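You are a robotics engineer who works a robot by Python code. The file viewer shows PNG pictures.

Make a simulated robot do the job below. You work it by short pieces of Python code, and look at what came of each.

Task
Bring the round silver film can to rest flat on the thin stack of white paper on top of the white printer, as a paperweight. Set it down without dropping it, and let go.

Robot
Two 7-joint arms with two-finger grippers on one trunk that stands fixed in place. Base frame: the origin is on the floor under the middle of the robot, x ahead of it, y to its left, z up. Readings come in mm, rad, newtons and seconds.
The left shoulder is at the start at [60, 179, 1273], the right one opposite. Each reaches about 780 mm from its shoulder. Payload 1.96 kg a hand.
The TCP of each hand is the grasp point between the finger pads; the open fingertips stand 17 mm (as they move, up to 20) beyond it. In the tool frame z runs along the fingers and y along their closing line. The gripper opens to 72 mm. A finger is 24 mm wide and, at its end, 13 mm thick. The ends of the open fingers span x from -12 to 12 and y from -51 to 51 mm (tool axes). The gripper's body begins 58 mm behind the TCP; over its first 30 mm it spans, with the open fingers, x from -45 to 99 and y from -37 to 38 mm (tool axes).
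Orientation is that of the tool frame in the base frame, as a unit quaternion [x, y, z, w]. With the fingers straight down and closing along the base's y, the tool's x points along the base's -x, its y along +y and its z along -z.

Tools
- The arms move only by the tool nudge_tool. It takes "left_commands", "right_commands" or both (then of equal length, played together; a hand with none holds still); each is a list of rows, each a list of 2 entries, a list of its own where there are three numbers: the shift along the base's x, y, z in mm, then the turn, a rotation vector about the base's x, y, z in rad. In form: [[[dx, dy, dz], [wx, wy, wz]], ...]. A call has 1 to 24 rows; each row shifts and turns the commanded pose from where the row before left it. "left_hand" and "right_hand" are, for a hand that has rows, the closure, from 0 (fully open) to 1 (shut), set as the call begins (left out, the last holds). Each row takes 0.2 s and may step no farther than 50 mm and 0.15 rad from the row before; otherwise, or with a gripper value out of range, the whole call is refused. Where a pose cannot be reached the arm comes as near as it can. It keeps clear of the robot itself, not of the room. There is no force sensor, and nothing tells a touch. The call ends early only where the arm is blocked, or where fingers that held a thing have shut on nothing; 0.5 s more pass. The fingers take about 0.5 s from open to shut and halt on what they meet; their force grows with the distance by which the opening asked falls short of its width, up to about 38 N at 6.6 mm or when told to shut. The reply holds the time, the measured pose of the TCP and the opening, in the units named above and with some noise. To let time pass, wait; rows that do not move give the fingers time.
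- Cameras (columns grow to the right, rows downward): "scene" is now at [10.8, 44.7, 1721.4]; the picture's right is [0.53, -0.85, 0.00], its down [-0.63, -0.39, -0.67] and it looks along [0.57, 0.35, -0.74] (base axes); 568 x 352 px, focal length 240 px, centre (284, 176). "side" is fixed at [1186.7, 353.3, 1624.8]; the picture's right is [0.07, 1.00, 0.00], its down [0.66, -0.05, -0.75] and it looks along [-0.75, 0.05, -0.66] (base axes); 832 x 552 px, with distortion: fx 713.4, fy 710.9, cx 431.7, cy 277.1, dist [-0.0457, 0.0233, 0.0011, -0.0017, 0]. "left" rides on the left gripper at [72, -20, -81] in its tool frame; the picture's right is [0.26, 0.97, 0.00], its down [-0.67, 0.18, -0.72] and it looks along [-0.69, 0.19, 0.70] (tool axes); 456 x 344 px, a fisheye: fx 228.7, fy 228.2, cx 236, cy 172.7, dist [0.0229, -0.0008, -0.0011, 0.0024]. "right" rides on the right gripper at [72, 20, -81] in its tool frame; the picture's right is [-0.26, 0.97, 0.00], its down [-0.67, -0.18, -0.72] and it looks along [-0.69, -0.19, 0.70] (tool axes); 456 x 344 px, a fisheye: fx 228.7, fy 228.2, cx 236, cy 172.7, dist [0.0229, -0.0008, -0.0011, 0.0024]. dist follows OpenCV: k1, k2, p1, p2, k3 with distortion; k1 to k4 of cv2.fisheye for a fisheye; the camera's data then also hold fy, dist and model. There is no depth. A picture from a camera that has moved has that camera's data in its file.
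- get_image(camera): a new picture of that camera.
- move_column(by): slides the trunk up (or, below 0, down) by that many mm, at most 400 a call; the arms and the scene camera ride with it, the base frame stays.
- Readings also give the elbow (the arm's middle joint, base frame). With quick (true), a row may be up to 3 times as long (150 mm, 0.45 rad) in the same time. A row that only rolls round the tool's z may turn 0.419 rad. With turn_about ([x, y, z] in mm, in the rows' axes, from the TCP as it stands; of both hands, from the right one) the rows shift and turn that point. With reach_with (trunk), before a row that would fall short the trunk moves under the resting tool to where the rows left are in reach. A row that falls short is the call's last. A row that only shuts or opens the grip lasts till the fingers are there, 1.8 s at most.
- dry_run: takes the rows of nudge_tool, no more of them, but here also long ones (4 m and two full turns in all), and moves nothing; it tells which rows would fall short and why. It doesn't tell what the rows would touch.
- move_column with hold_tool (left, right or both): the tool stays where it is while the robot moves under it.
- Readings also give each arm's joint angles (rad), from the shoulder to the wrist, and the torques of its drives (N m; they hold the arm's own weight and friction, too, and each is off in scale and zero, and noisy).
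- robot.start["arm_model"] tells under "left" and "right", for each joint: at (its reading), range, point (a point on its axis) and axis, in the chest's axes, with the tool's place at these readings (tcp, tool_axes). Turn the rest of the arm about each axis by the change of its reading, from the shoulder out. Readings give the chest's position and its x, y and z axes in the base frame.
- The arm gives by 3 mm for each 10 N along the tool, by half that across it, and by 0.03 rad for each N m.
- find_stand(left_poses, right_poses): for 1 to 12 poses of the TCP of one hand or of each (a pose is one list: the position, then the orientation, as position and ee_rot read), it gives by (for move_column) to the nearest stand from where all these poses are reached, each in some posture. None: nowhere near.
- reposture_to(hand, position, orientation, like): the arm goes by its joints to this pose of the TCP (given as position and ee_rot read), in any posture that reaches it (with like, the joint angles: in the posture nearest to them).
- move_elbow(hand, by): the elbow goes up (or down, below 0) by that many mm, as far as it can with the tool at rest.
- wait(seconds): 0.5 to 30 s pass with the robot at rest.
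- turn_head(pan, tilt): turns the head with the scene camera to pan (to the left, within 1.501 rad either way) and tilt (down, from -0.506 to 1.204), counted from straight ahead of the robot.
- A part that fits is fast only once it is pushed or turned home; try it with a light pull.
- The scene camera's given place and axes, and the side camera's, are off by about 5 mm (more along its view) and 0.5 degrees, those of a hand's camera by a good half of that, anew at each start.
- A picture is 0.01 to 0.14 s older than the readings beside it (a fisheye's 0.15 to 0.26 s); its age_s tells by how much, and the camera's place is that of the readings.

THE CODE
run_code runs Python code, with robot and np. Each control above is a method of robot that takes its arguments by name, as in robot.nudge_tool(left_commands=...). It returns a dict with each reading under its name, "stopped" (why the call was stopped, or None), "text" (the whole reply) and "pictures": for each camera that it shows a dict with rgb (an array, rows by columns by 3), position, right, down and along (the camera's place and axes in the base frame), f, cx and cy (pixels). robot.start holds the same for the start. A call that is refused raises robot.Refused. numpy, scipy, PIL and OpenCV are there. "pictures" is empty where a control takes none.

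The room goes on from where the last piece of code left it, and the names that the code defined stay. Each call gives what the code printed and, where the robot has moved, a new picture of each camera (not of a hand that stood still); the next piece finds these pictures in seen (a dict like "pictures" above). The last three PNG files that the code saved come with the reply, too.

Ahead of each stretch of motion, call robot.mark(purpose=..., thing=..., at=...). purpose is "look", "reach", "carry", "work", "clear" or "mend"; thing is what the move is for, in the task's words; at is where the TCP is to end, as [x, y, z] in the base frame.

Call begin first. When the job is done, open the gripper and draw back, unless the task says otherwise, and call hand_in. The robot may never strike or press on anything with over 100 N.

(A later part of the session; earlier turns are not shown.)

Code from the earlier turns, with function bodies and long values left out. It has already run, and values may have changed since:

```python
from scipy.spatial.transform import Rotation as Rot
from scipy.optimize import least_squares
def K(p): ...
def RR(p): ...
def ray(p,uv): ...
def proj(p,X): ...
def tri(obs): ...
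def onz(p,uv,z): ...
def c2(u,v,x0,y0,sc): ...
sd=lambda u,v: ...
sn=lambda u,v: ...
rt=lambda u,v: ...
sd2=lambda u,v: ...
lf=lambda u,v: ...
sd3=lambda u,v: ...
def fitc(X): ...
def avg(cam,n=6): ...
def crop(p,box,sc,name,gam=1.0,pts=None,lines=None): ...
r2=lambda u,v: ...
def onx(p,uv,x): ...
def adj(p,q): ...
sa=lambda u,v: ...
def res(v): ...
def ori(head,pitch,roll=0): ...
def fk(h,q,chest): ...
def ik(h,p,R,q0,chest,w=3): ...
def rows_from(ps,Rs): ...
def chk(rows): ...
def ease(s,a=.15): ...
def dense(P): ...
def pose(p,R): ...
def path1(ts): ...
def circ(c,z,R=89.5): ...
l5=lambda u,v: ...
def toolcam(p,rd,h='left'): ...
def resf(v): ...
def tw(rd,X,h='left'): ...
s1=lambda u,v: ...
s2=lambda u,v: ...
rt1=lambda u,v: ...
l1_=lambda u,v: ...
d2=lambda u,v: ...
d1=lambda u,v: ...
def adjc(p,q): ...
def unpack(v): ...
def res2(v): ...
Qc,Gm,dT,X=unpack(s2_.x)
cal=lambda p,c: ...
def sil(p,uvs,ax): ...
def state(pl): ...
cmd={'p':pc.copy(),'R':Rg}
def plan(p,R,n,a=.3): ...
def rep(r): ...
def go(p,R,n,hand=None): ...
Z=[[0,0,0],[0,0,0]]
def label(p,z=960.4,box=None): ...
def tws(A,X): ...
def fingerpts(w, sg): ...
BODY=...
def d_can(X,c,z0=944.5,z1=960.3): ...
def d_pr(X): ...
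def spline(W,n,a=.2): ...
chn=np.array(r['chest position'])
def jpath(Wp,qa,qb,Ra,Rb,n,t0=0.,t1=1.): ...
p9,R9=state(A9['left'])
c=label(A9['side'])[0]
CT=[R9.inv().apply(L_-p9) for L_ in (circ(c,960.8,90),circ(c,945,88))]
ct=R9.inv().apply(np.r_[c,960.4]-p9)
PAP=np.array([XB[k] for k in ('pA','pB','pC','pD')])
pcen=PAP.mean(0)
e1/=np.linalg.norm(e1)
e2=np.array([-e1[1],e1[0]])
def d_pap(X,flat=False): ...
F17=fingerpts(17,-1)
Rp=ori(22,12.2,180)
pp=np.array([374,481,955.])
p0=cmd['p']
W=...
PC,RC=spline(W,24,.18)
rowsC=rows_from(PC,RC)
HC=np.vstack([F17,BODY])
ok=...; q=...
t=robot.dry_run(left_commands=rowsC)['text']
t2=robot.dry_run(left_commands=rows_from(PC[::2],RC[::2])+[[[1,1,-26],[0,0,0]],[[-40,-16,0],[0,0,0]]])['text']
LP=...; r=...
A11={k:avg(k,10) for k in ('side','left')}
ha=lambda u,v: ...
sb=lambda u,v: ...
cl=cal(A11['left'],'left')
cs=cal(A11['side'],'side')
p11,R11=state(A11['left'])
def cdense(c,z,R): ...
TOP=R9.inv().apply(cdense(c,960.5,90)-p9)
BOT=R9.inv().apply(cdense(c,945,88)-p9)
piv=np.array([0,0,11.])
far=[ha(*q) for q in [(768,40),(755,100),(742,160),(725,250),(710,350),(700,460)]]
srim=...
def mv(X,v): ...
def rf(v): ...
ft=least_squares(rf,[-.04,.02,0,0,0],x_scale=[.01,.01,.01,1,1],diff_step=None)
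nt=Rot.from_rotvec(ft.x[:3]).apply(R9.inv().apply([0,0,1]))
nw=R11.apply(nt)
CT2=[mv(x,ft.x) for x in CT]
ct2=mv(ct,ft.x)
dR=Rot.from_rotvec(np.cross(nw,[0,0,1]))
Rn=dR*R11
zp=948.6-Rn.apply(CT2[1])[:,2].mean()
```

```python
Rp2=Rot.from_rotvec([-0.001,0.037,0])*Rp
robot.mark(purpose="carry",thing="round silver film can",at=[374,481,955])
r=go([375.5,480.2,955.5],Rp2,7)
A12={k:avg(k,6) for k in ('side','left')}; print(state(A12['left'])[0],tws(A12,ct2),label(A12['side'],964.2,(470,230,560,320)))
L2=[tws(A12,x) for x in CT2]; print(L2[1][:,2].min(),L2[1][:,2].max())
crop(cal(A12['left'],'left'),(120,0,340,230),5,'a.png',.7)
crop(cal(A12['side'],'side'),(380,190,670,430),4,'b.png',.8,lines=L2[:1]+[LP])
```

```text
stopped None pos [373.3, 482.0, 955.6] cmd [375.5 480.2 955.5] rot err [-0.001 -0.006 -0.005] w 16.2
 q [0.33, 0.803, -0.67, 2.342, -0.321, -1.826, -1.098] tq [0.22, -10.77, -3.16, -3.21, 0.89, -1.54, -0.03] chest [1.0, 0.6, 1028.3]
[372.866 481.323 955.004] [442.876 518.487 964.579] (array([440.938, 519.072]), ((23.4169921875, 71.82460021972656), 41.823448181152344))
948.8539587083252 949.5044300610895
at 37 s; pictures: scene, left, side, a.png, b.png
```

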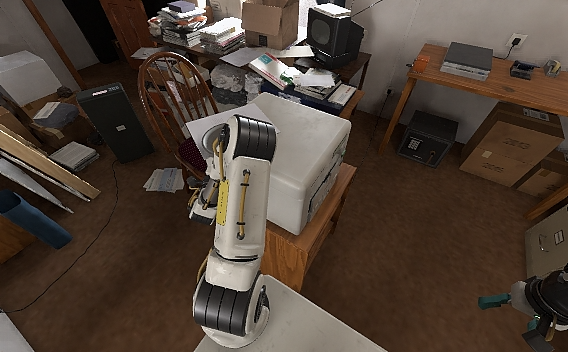

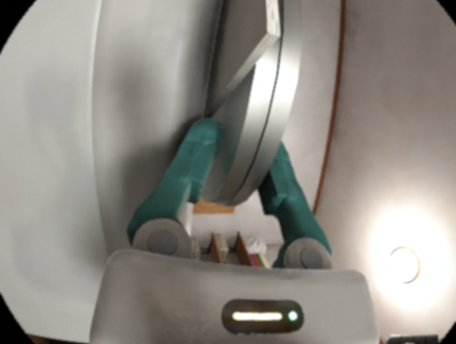

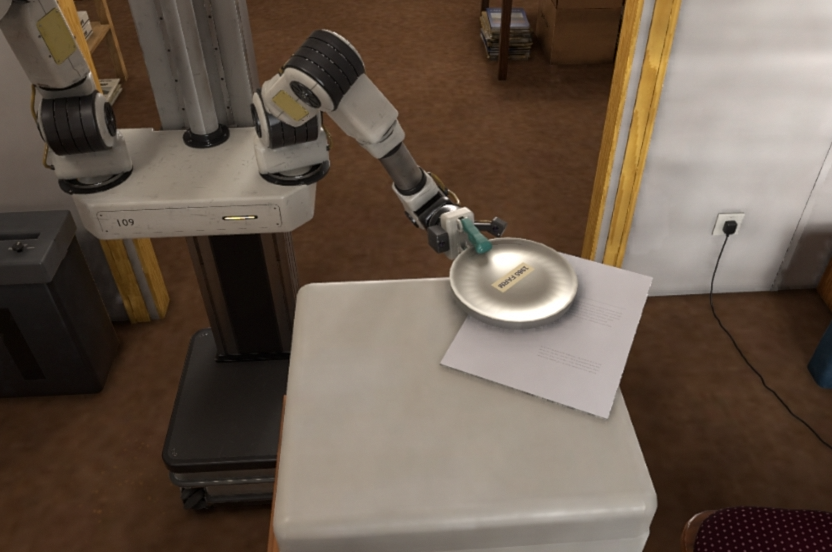

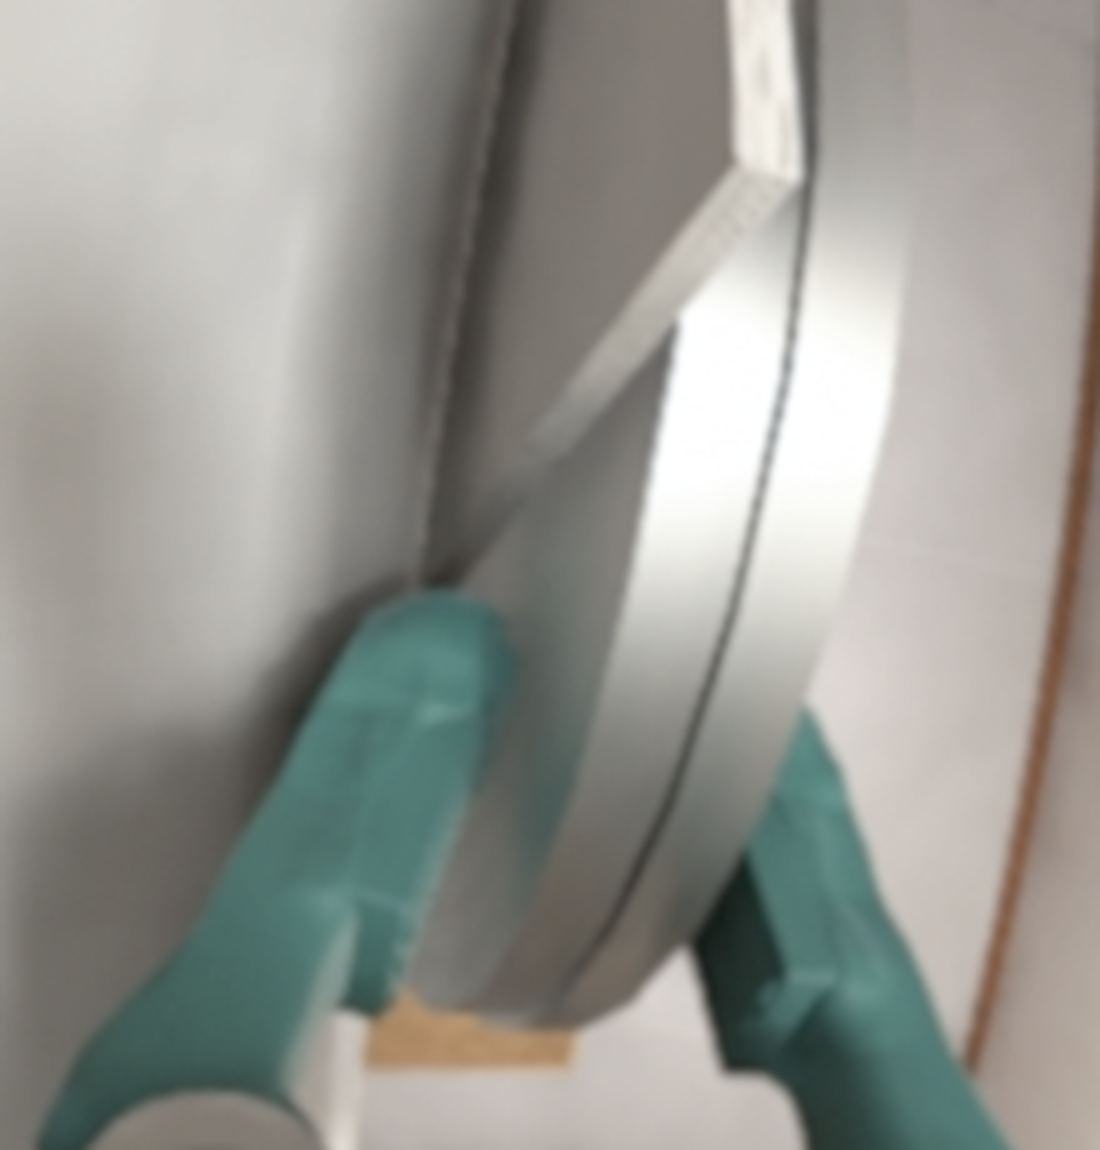

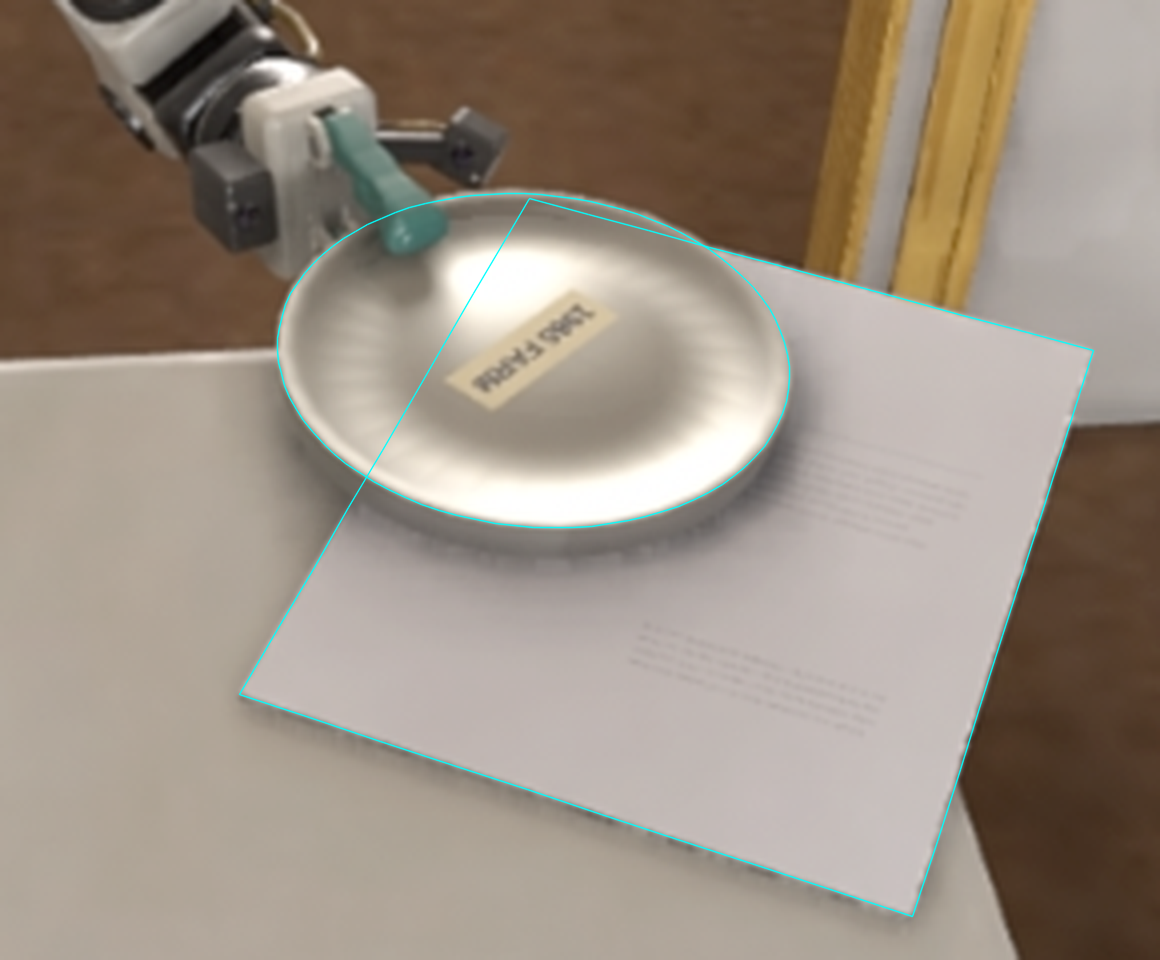

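```python
r=go(cmd['p']+[0.5,0,-2.2],Rot.from_rotvec([0,0.003,0])*Rp2,2)
A13={k:avg(k,6) for k in ('side','left')}; print(state(A13['left'])[0],tws(A13,ct2),label(A13['side'],964.2,(470,230,560,320)))
crop(cal(A13['left'],'left'),(120,0,340,230),5,'a.png',.7)
crop(cal(A13['side'],'side'),(380,190,670,430),4,'b.png',.8,lines=[LP])
```

```text
stopped None pos [374.0, 479.9, 954.3] cmd [376.  480.2 953.3] rot err [ 0.009 -0.009 -0.004] w 16.2
 q [0.332, 0.812, -0.665, 2.337, -0.314, -1.833, -1.105] tq [0.17, -8.07, -2.3, -1.87, 0.11, -0.32, -0.05] chest [1.5, 0.6, 1029.1]
[372.866 479.968 953.072] [442.911 516.997 962.908] (array([442.155, 518.418]), ((23.826414108276367, 71.78428649902344), 41.80104064941406))
at 38 s; pictures: scene, side, a.png, b.png
```

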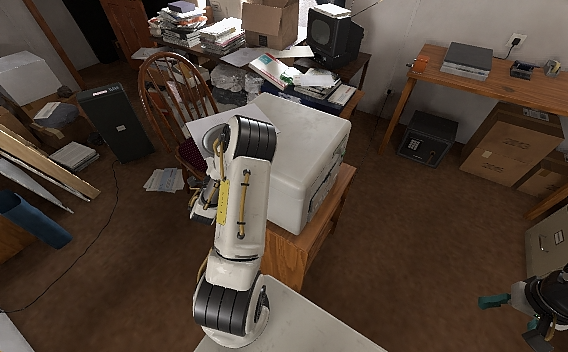

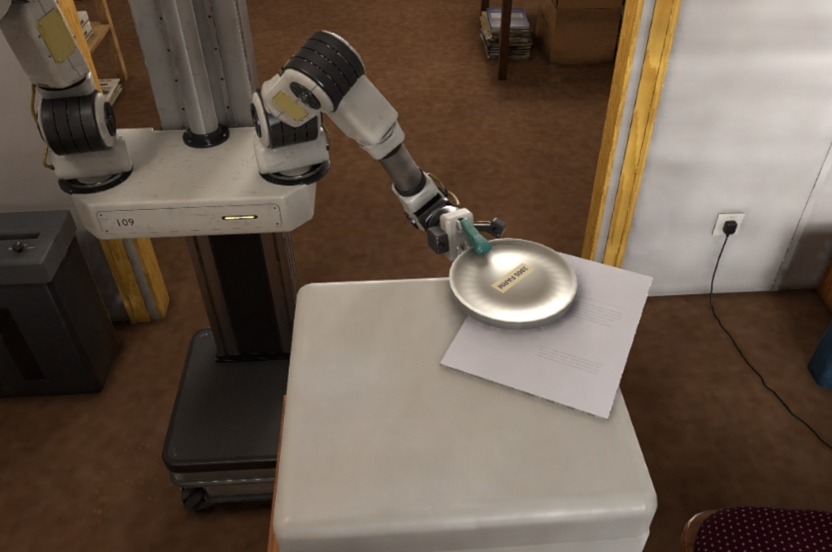

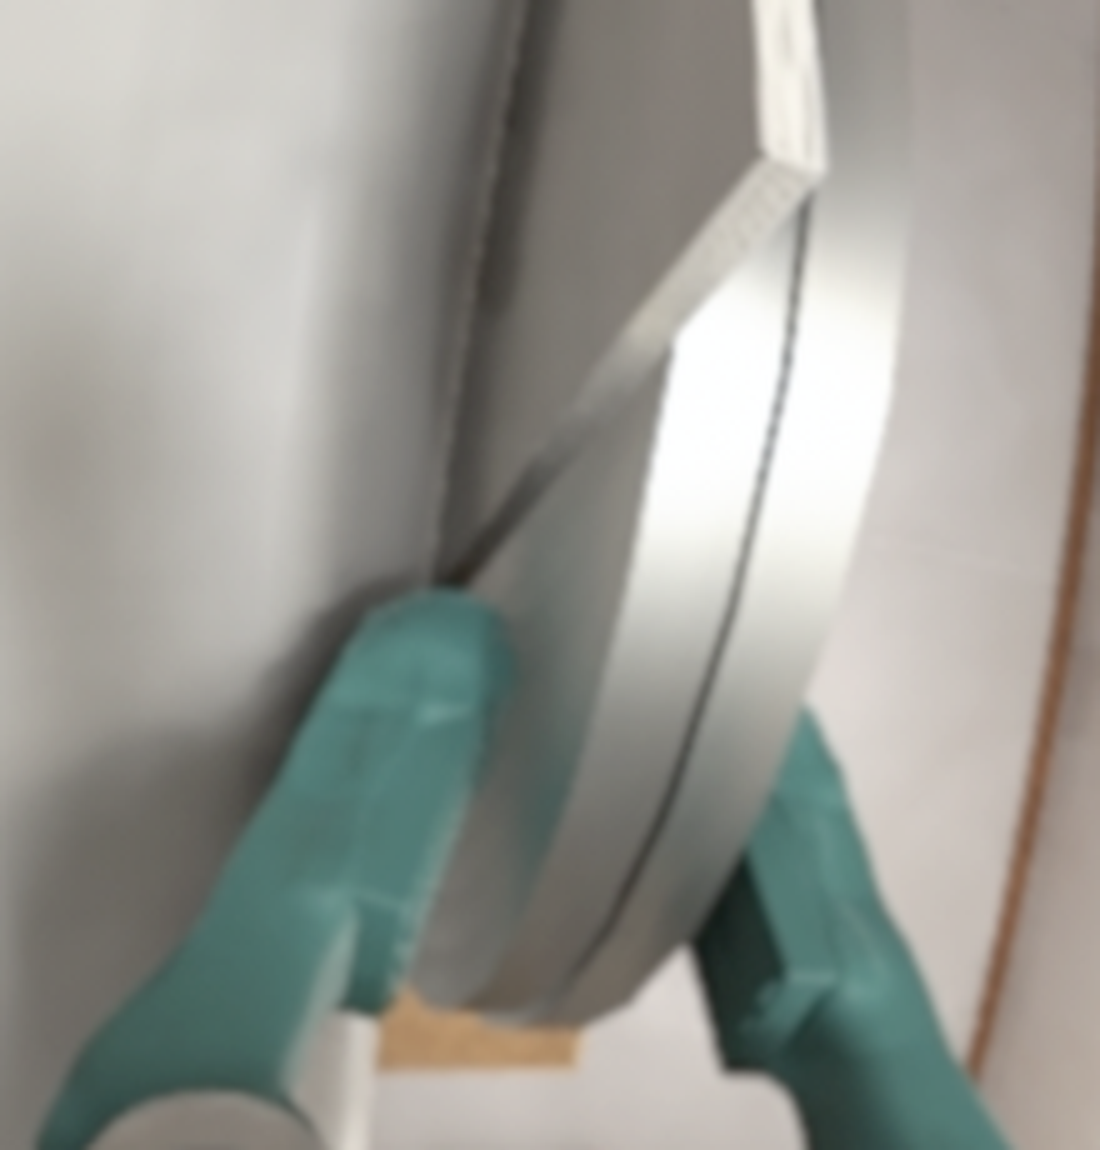

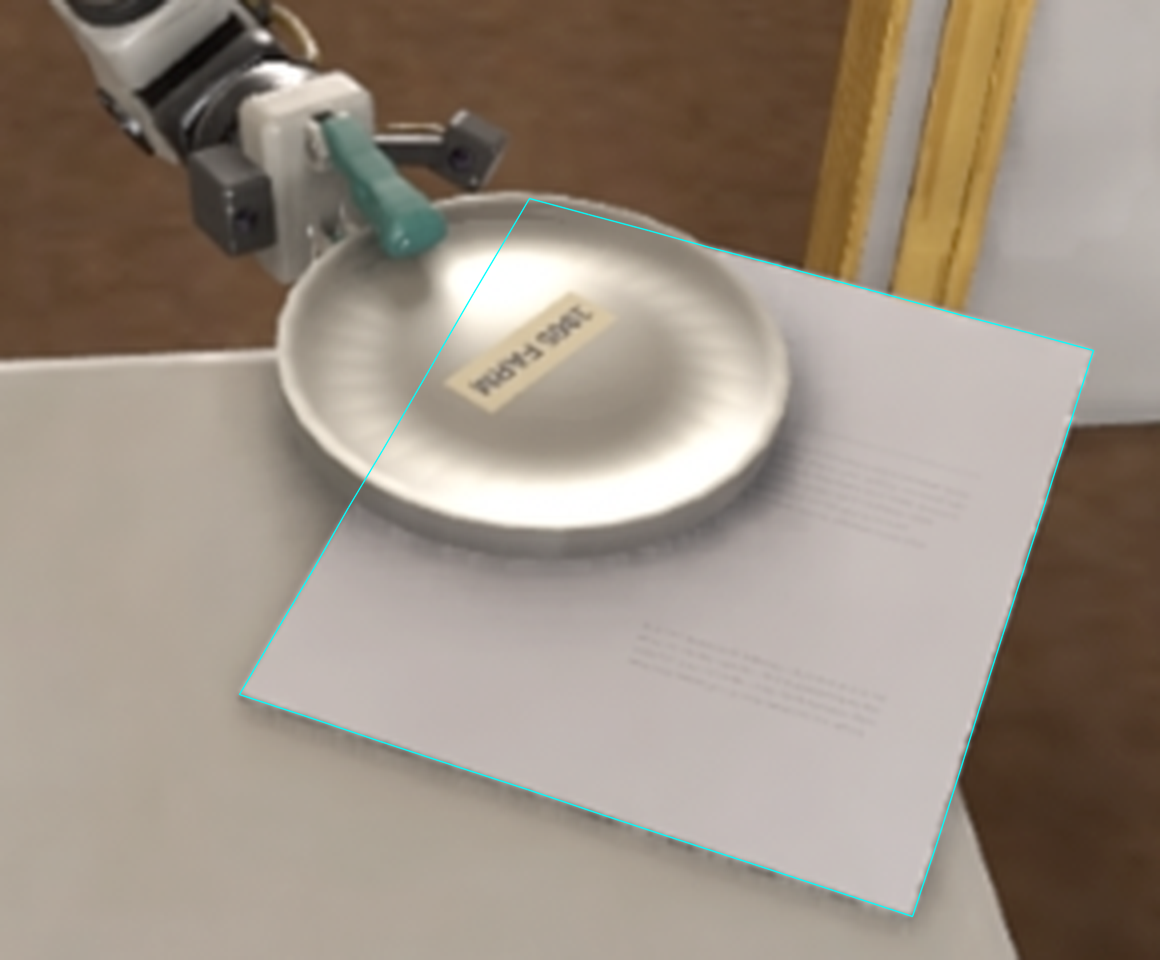

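```python
c=np.array([442.3,518.4]); tgt=pcen[:2]+18*e1; dd=np.r_[(tgt-c)/np.linalg.norm(tgt-c),0]; hd=np.degrees(np.arctan2(dd[1],dd[0])); print(tgt,hd,np.linalg.norm(tgt-c))
FL=fingerpts(34,-1);FU=fingerpts(34,1);HO=np.vstack([FL,FU,BODY])
Rq=ori(hd,-18,180); Xr=Rq.apply(FL); off=np.array([2.5,-0.3,0.5])
pq=np.r_[c,948.4+3.5-Xr[:,2].min()]-(90+(Xr@dd).max())*dd; print(pq)
p0=cmd['p']
W=[[*p0,22,10],[*(p0-30*dd+[0,0,1]),22.5,7],[*(p0-40*dd+[0,0,12]),hd,-4],[*(pq+off-7*dd),hd,-18]]
PD,RD_=spline(W,10,.2); d0=cmd['R']*RD_[0].inv()
RD_=[Rot.from_rotvec(d0.as_rotvec()*max(0,1-i/5))*R for i,R in enumerate(RD_)]
rowsD=rows_from(PD,RD_); print(chk(rowsD))
print([(round(d_can(p-off+R.apply(HO),c,948.4,965),1),round(d_pr(p-off+R.apply(HO)),1),round(d_pap(p-off+R.apply(HO)),1)) for p,R in zip(PD,RD_)])
print(d_pap(pq+92*dd+Rq.apply(BODY)))
t=robot.dry_run(left_commands=rowsD+[[list(100*dd),[0,0,0]]])['text']; print(t)
robot.mark(purpose="clear",thing="round silver film can",at=[float(v) for v in PD[-1]])
r=robot.nudge_tool(left_commands=[Z],left_hand=0.53); rep(r)
A14={k:avg(k,4) for k in ('side','left')}; print(state(A14['left'])[0],label(A14['side'],964.2,(470,230,560,320)))
```

```text
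[526.895 556.724] 24.371713008566463 92.87134433009159
[349.753 476.474 986.388]
(np.float64(12.582677482770661), np.float64(0.08830817067101221))
[(np.float64(5.5), np.float64(1.9), np.float64(10.6)), (np.float64(6.1), np.float64(6.1), np.float64(13.1)), (np.float64(7.8), np.float64(17.8), np.float64(21.6)), (np.float64(10.1), np.float64(29.1), np.float64(30.6)), (np.float64(11.5), np.float64(35.9), np.float64(35.7)), (np.float64(12.4), np.float64(41.9), np.float64(39.6)), (np.float64(12.6), np.float64(45.3), np.float64(41.2)), (np.float64(11.8), np.float64(47.6), np.float64(40.9)), (np.float64(10.6), np.float64(49.3), np.float64(38.9)), (np.float64(8.1), np.float64(49.9), np.float64(36.4)), (np.float64(7.0), np.float64(50.0), np.float64(35.5))]
19.671086367214002
every row is in reach
stopped None pos [374.6, 480.6, 952.1] cmd [376.  480.2 953.3] rot err [ 0.005 -0.001 -0.005] w 33.5
 q [0.328, 0.812, -0.667, 2.337, -0.316, -1.822, -1.105] tq [-0.36, -10.62, -3.08, -2.53, 0.53, -0.97, -0.01] chest [1.8, 1.1, 1028.9]
[374.505 480.901 952.769] (array([442.568, 518.63 ]), ((23.640474319458008, 71.28681182861328), 41.79258728027344))
at 39 s; pictures: scene, left, side
```

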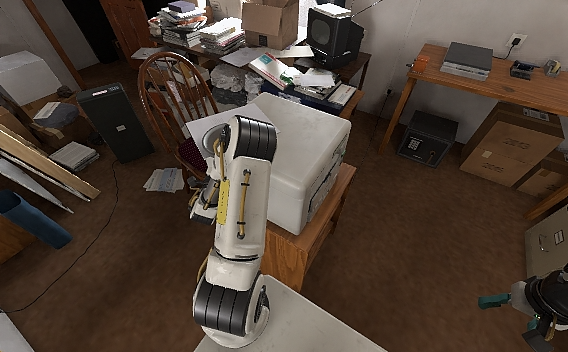

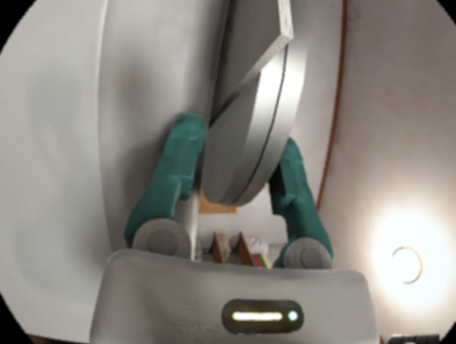

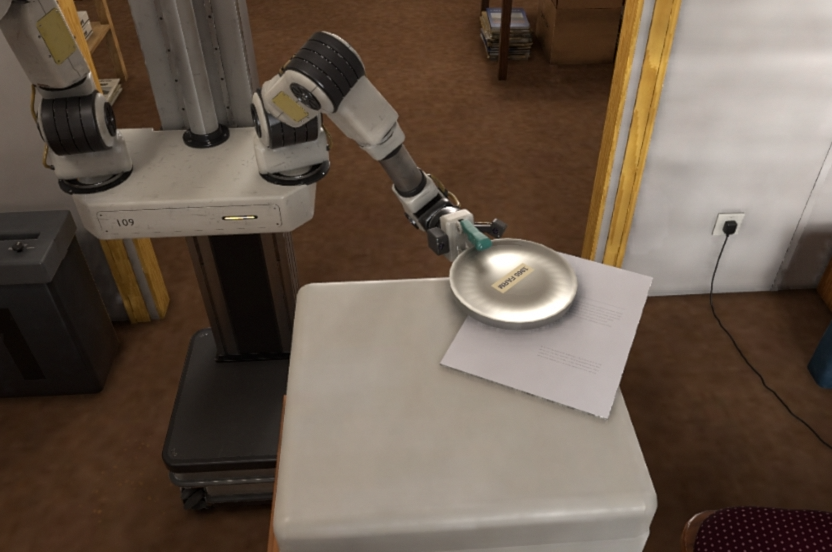

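```python
robot.mark(purpose="reach",thing="round silver film can",at=[float(v) for v in PD[-1]])
r=robot.nudge_tool(left_commands=rowsD); cmd['p']=PD[-1].copy(); cmd['R']=Rq; rep(r)
A15={k:avg(k,6) for k in ('side','left')}; pa_,Ra_=state(A15['left']); zl=(pa_+Ra_.apply(FL))[:,2].min()
print(pa_,zl,label(A15['side'],964.2,(470,230,560,320)))
pend=pq+off+93*dd
if r['stopped'] is None and 949.8<zl<954:
    robot.mark(purpose="work",thing="round silver film can",at=[float(v) for v in pend])
    r=go(pq+off+24*dd,Rq,5)
    A16={k:avg(k,4) for k in ('side','left')}; print(state(A16['left'])[0],label(A16['side'],964.2,(470,230,590,340)))
    crop(cal(A16['side'],'side'),(380,190,670,430),4,'b.png',.8,lines=[LP])
```

```text
stopped None pos [343.8, 473.2, 985.3] cmd [345.9 473.3 986.9] rot err [ 0.003  0.003 -0.001] w 33.5
 q [-0.056, 0.223, -1.15, 2.503, -0.86, -0.991, -0.998] tq [0.05, -4.79, -1.22, -4.91, 0.58, -0.96, 0.0] chest [1.6, 1.0, 1028.9]
[343.298 473.062 986.157] 951.6226229843928 (array([442.598, 518.497]), ((23.639408111572266, 71.28681945800781), 41.792640686035156))
stopped None pos [374.4, 485.6, 987.3] cmd [374.1 486.1 986.9] rot err [ 0.003  0.003 -0.001] w 33.3
 q [-0.031, 0.335, -1.073, 2.4, -0.799, -0.991, -0.923] tq [0.23, -5.84, -1.96, -4.94, 0.56, -0.9, 0.06] chest [1.6, 0.9, 1028.9]
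[373.15  485.328 985.941] (array([463.93 , 527.351]), ((23.668241500854492, 71.2055892944336), 41.103633880615234))
at 43 s; pictures: scene, left, side, b.png
```

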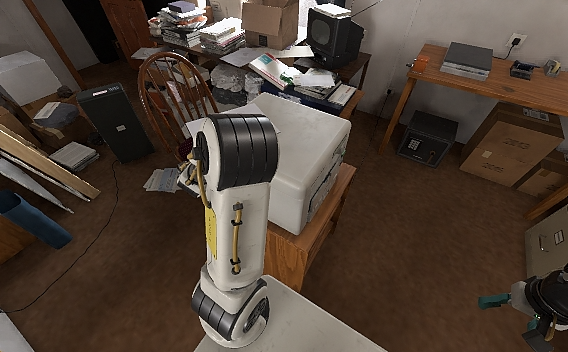

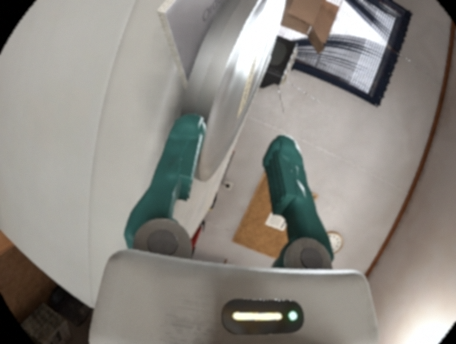

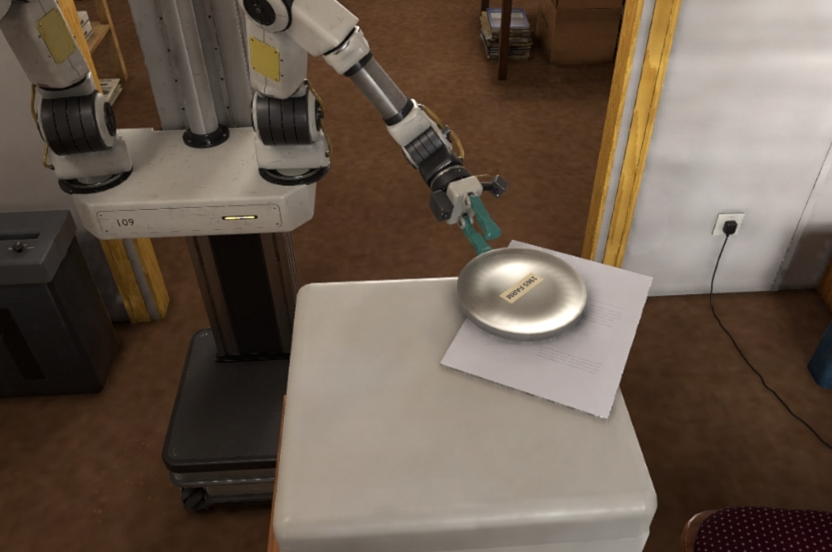

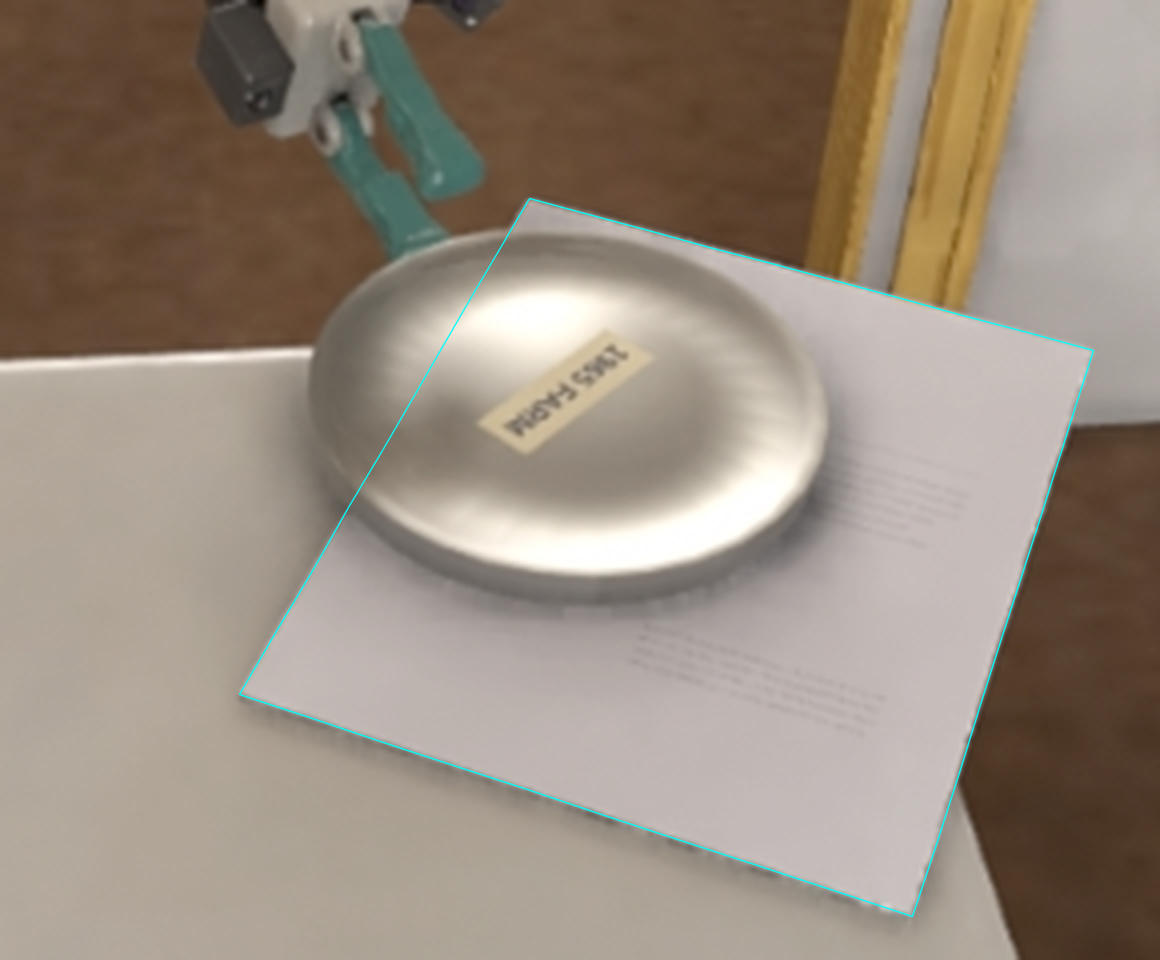

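```python
r=go(pend+[-1.5,2,0],Rq,9)
A17={k:avg(k,4) for k in ('side','left')}; cf=label(A17['side'],964.2,(500,270,620,370))[0]; print(cf,(cf-pcen[:2])@e1,(cf-pcen[:2])@e2)
crop(cal(A17['side'],'side'),(380,190,670,430),4,'b.png',.8,lines=[LP,circ(cf,964.5,90)])
```

```text
stopped None pos [434.7, 516.1, 984.1] cmd [435.5 516.6 986.9] rot err [ 0.     0.003 -0.002] w 33.3
 q [0.038, 0.531, -0.949, 2.161, -0.726, -0.948, -0.784] tq [-0.28, -8.61, -3.08, -4.89, 0.75, -0.71, -0.03] chest [1.8, 1.0, 1028.9]
[525.466 554.258] 17.891651725367804 -2.847555578913685
at 45 s; pictures: scene, left, side, b.png
```

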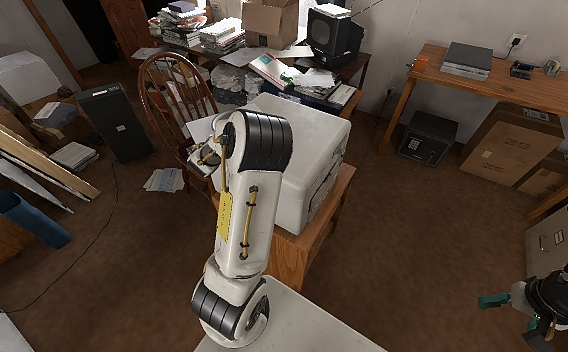

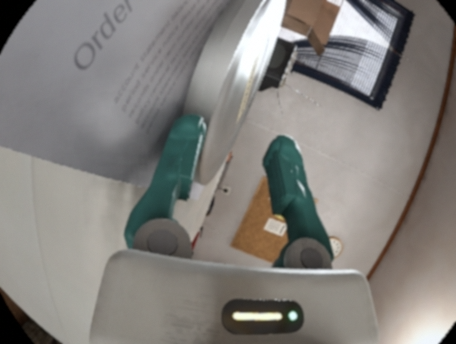

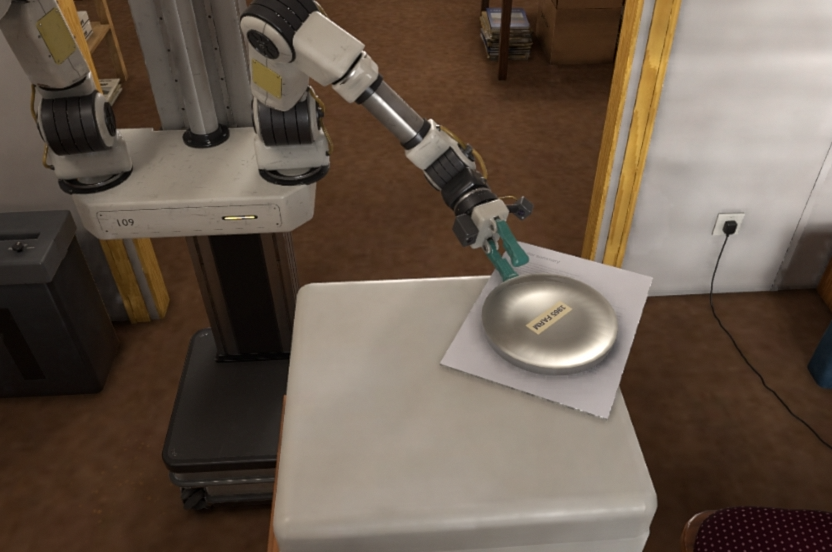

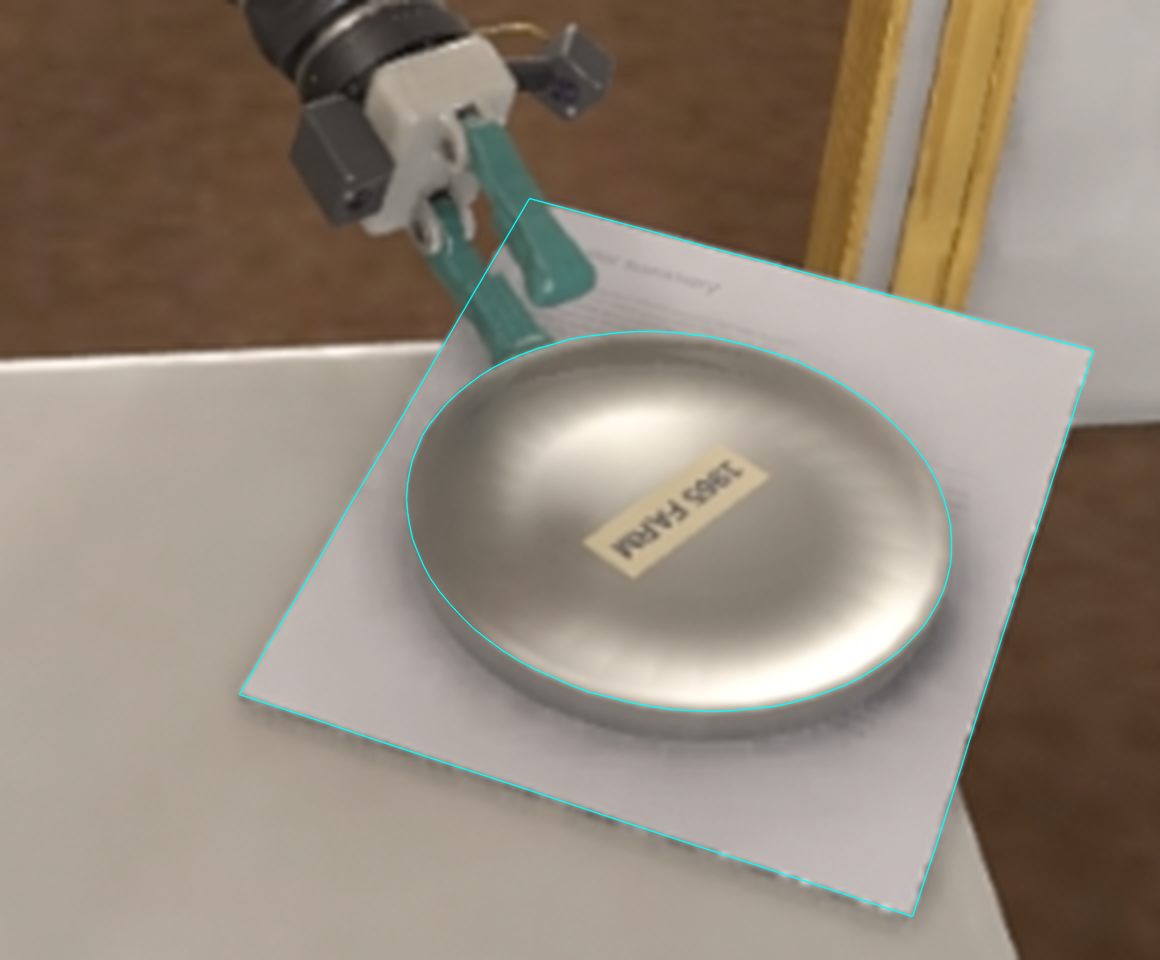

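```python
p0=cmd['p']; pf=p0+[-65,-28,95]
rows=plan(pf,Rq,8,.25); t=robot.dry_run(left_commands=rows)['text']; print(t)
if 'every row' in t:
    robot.mark(purpose="clear",thing="round silver film can",at=[float(v) for v in pf])
    r=robot.nudge_tool(left_commands=rows[:3]); r=robot.nudge_tool(left_commands=rows[3:],left_hand=0.0); cmd['p']=pf; rep(r)
    A18={k:avg(k,4) for k in ('side',)}; print(label(A18['side'],964.2,(500,270,620,370)))
    crop(cal(A18['side'],'side'),(380,190,670,430),4,'b.png',.8,lines=[LP])
```

```text
every row is in reach
stopped None pos [369.6, 486.8, 1080.9] cmd [ 370.5  488.6 1081.9] rot err [ 0.002  0.006 -0.003] w 72.0
 q [-0.075, -0.213, -1.026, 2.323, -1.152, -0.461, -0.827] tq [0.3, -2.95, 1.49, -6.1, 0.27, -0.72, 0.02] chest [1.5, 1.0, 1029.1]
(array([525.789, 554.42 ]), ((22.944625854492188, 71.11945343017578), 39.0033073425293))
at 48 s; pictures: scene, left, side, b.png
```

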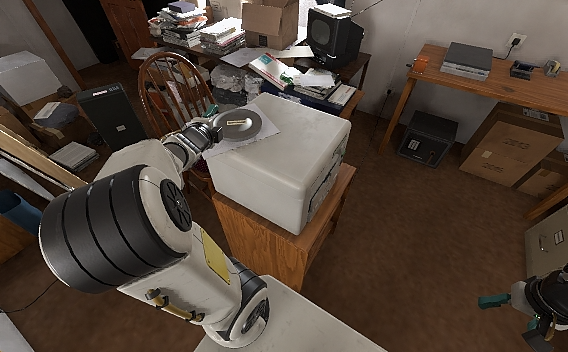

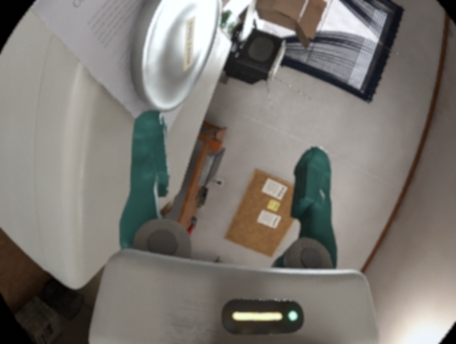

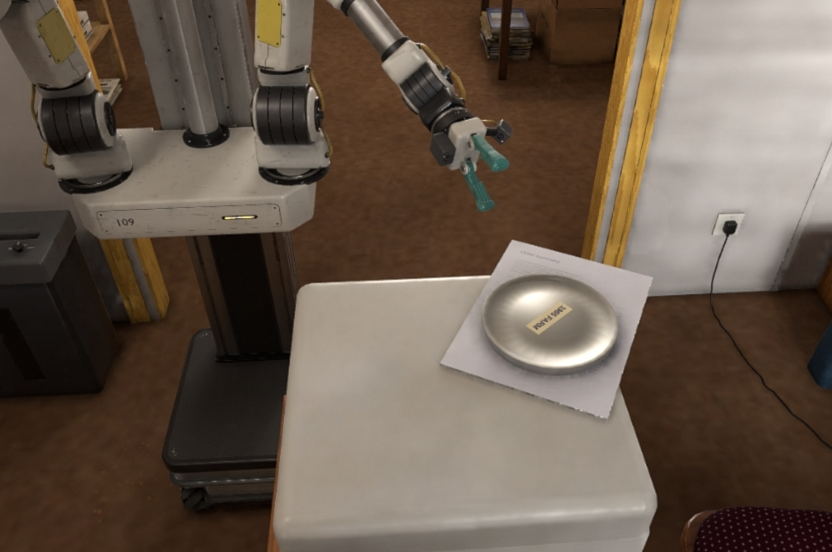

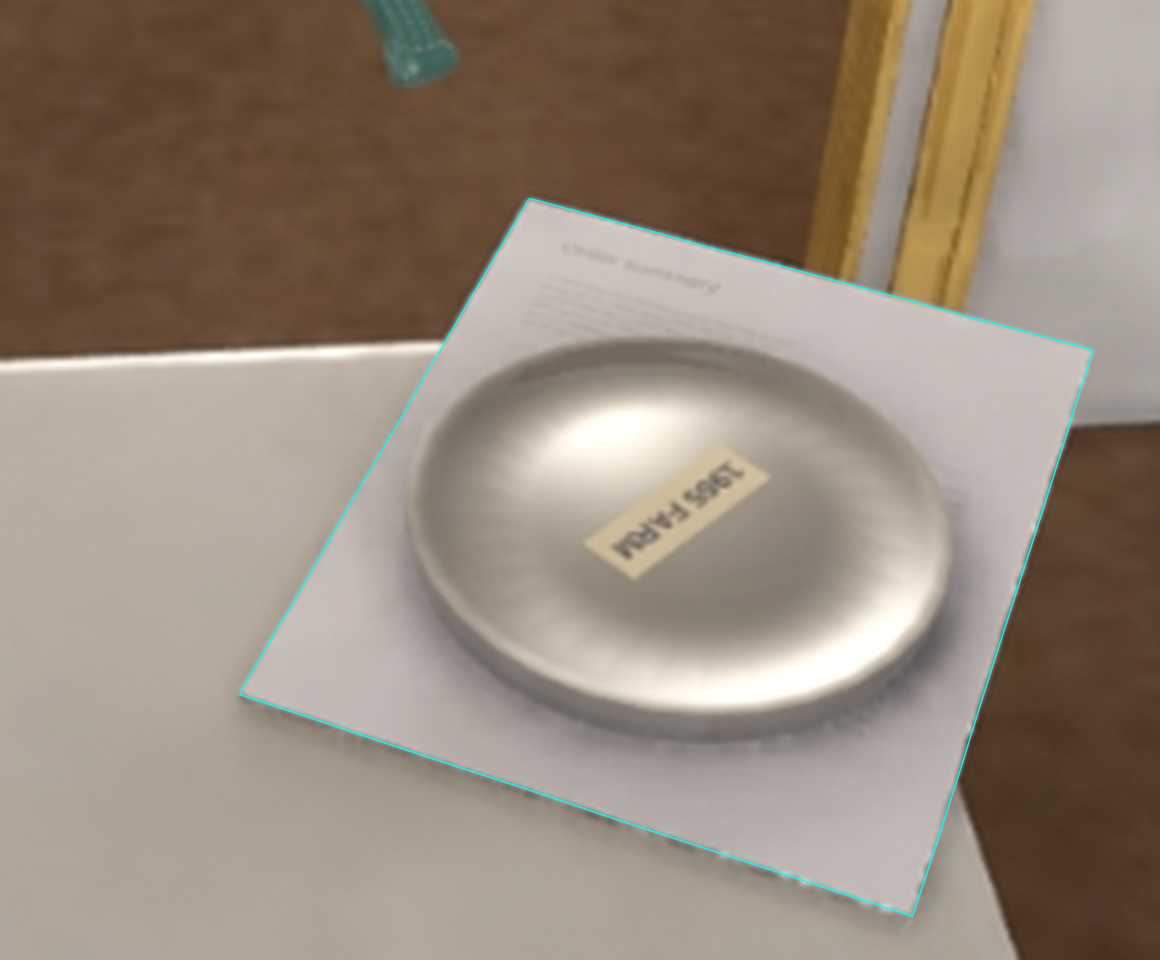

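Request:
hand_in()

```text
Handed in.
```

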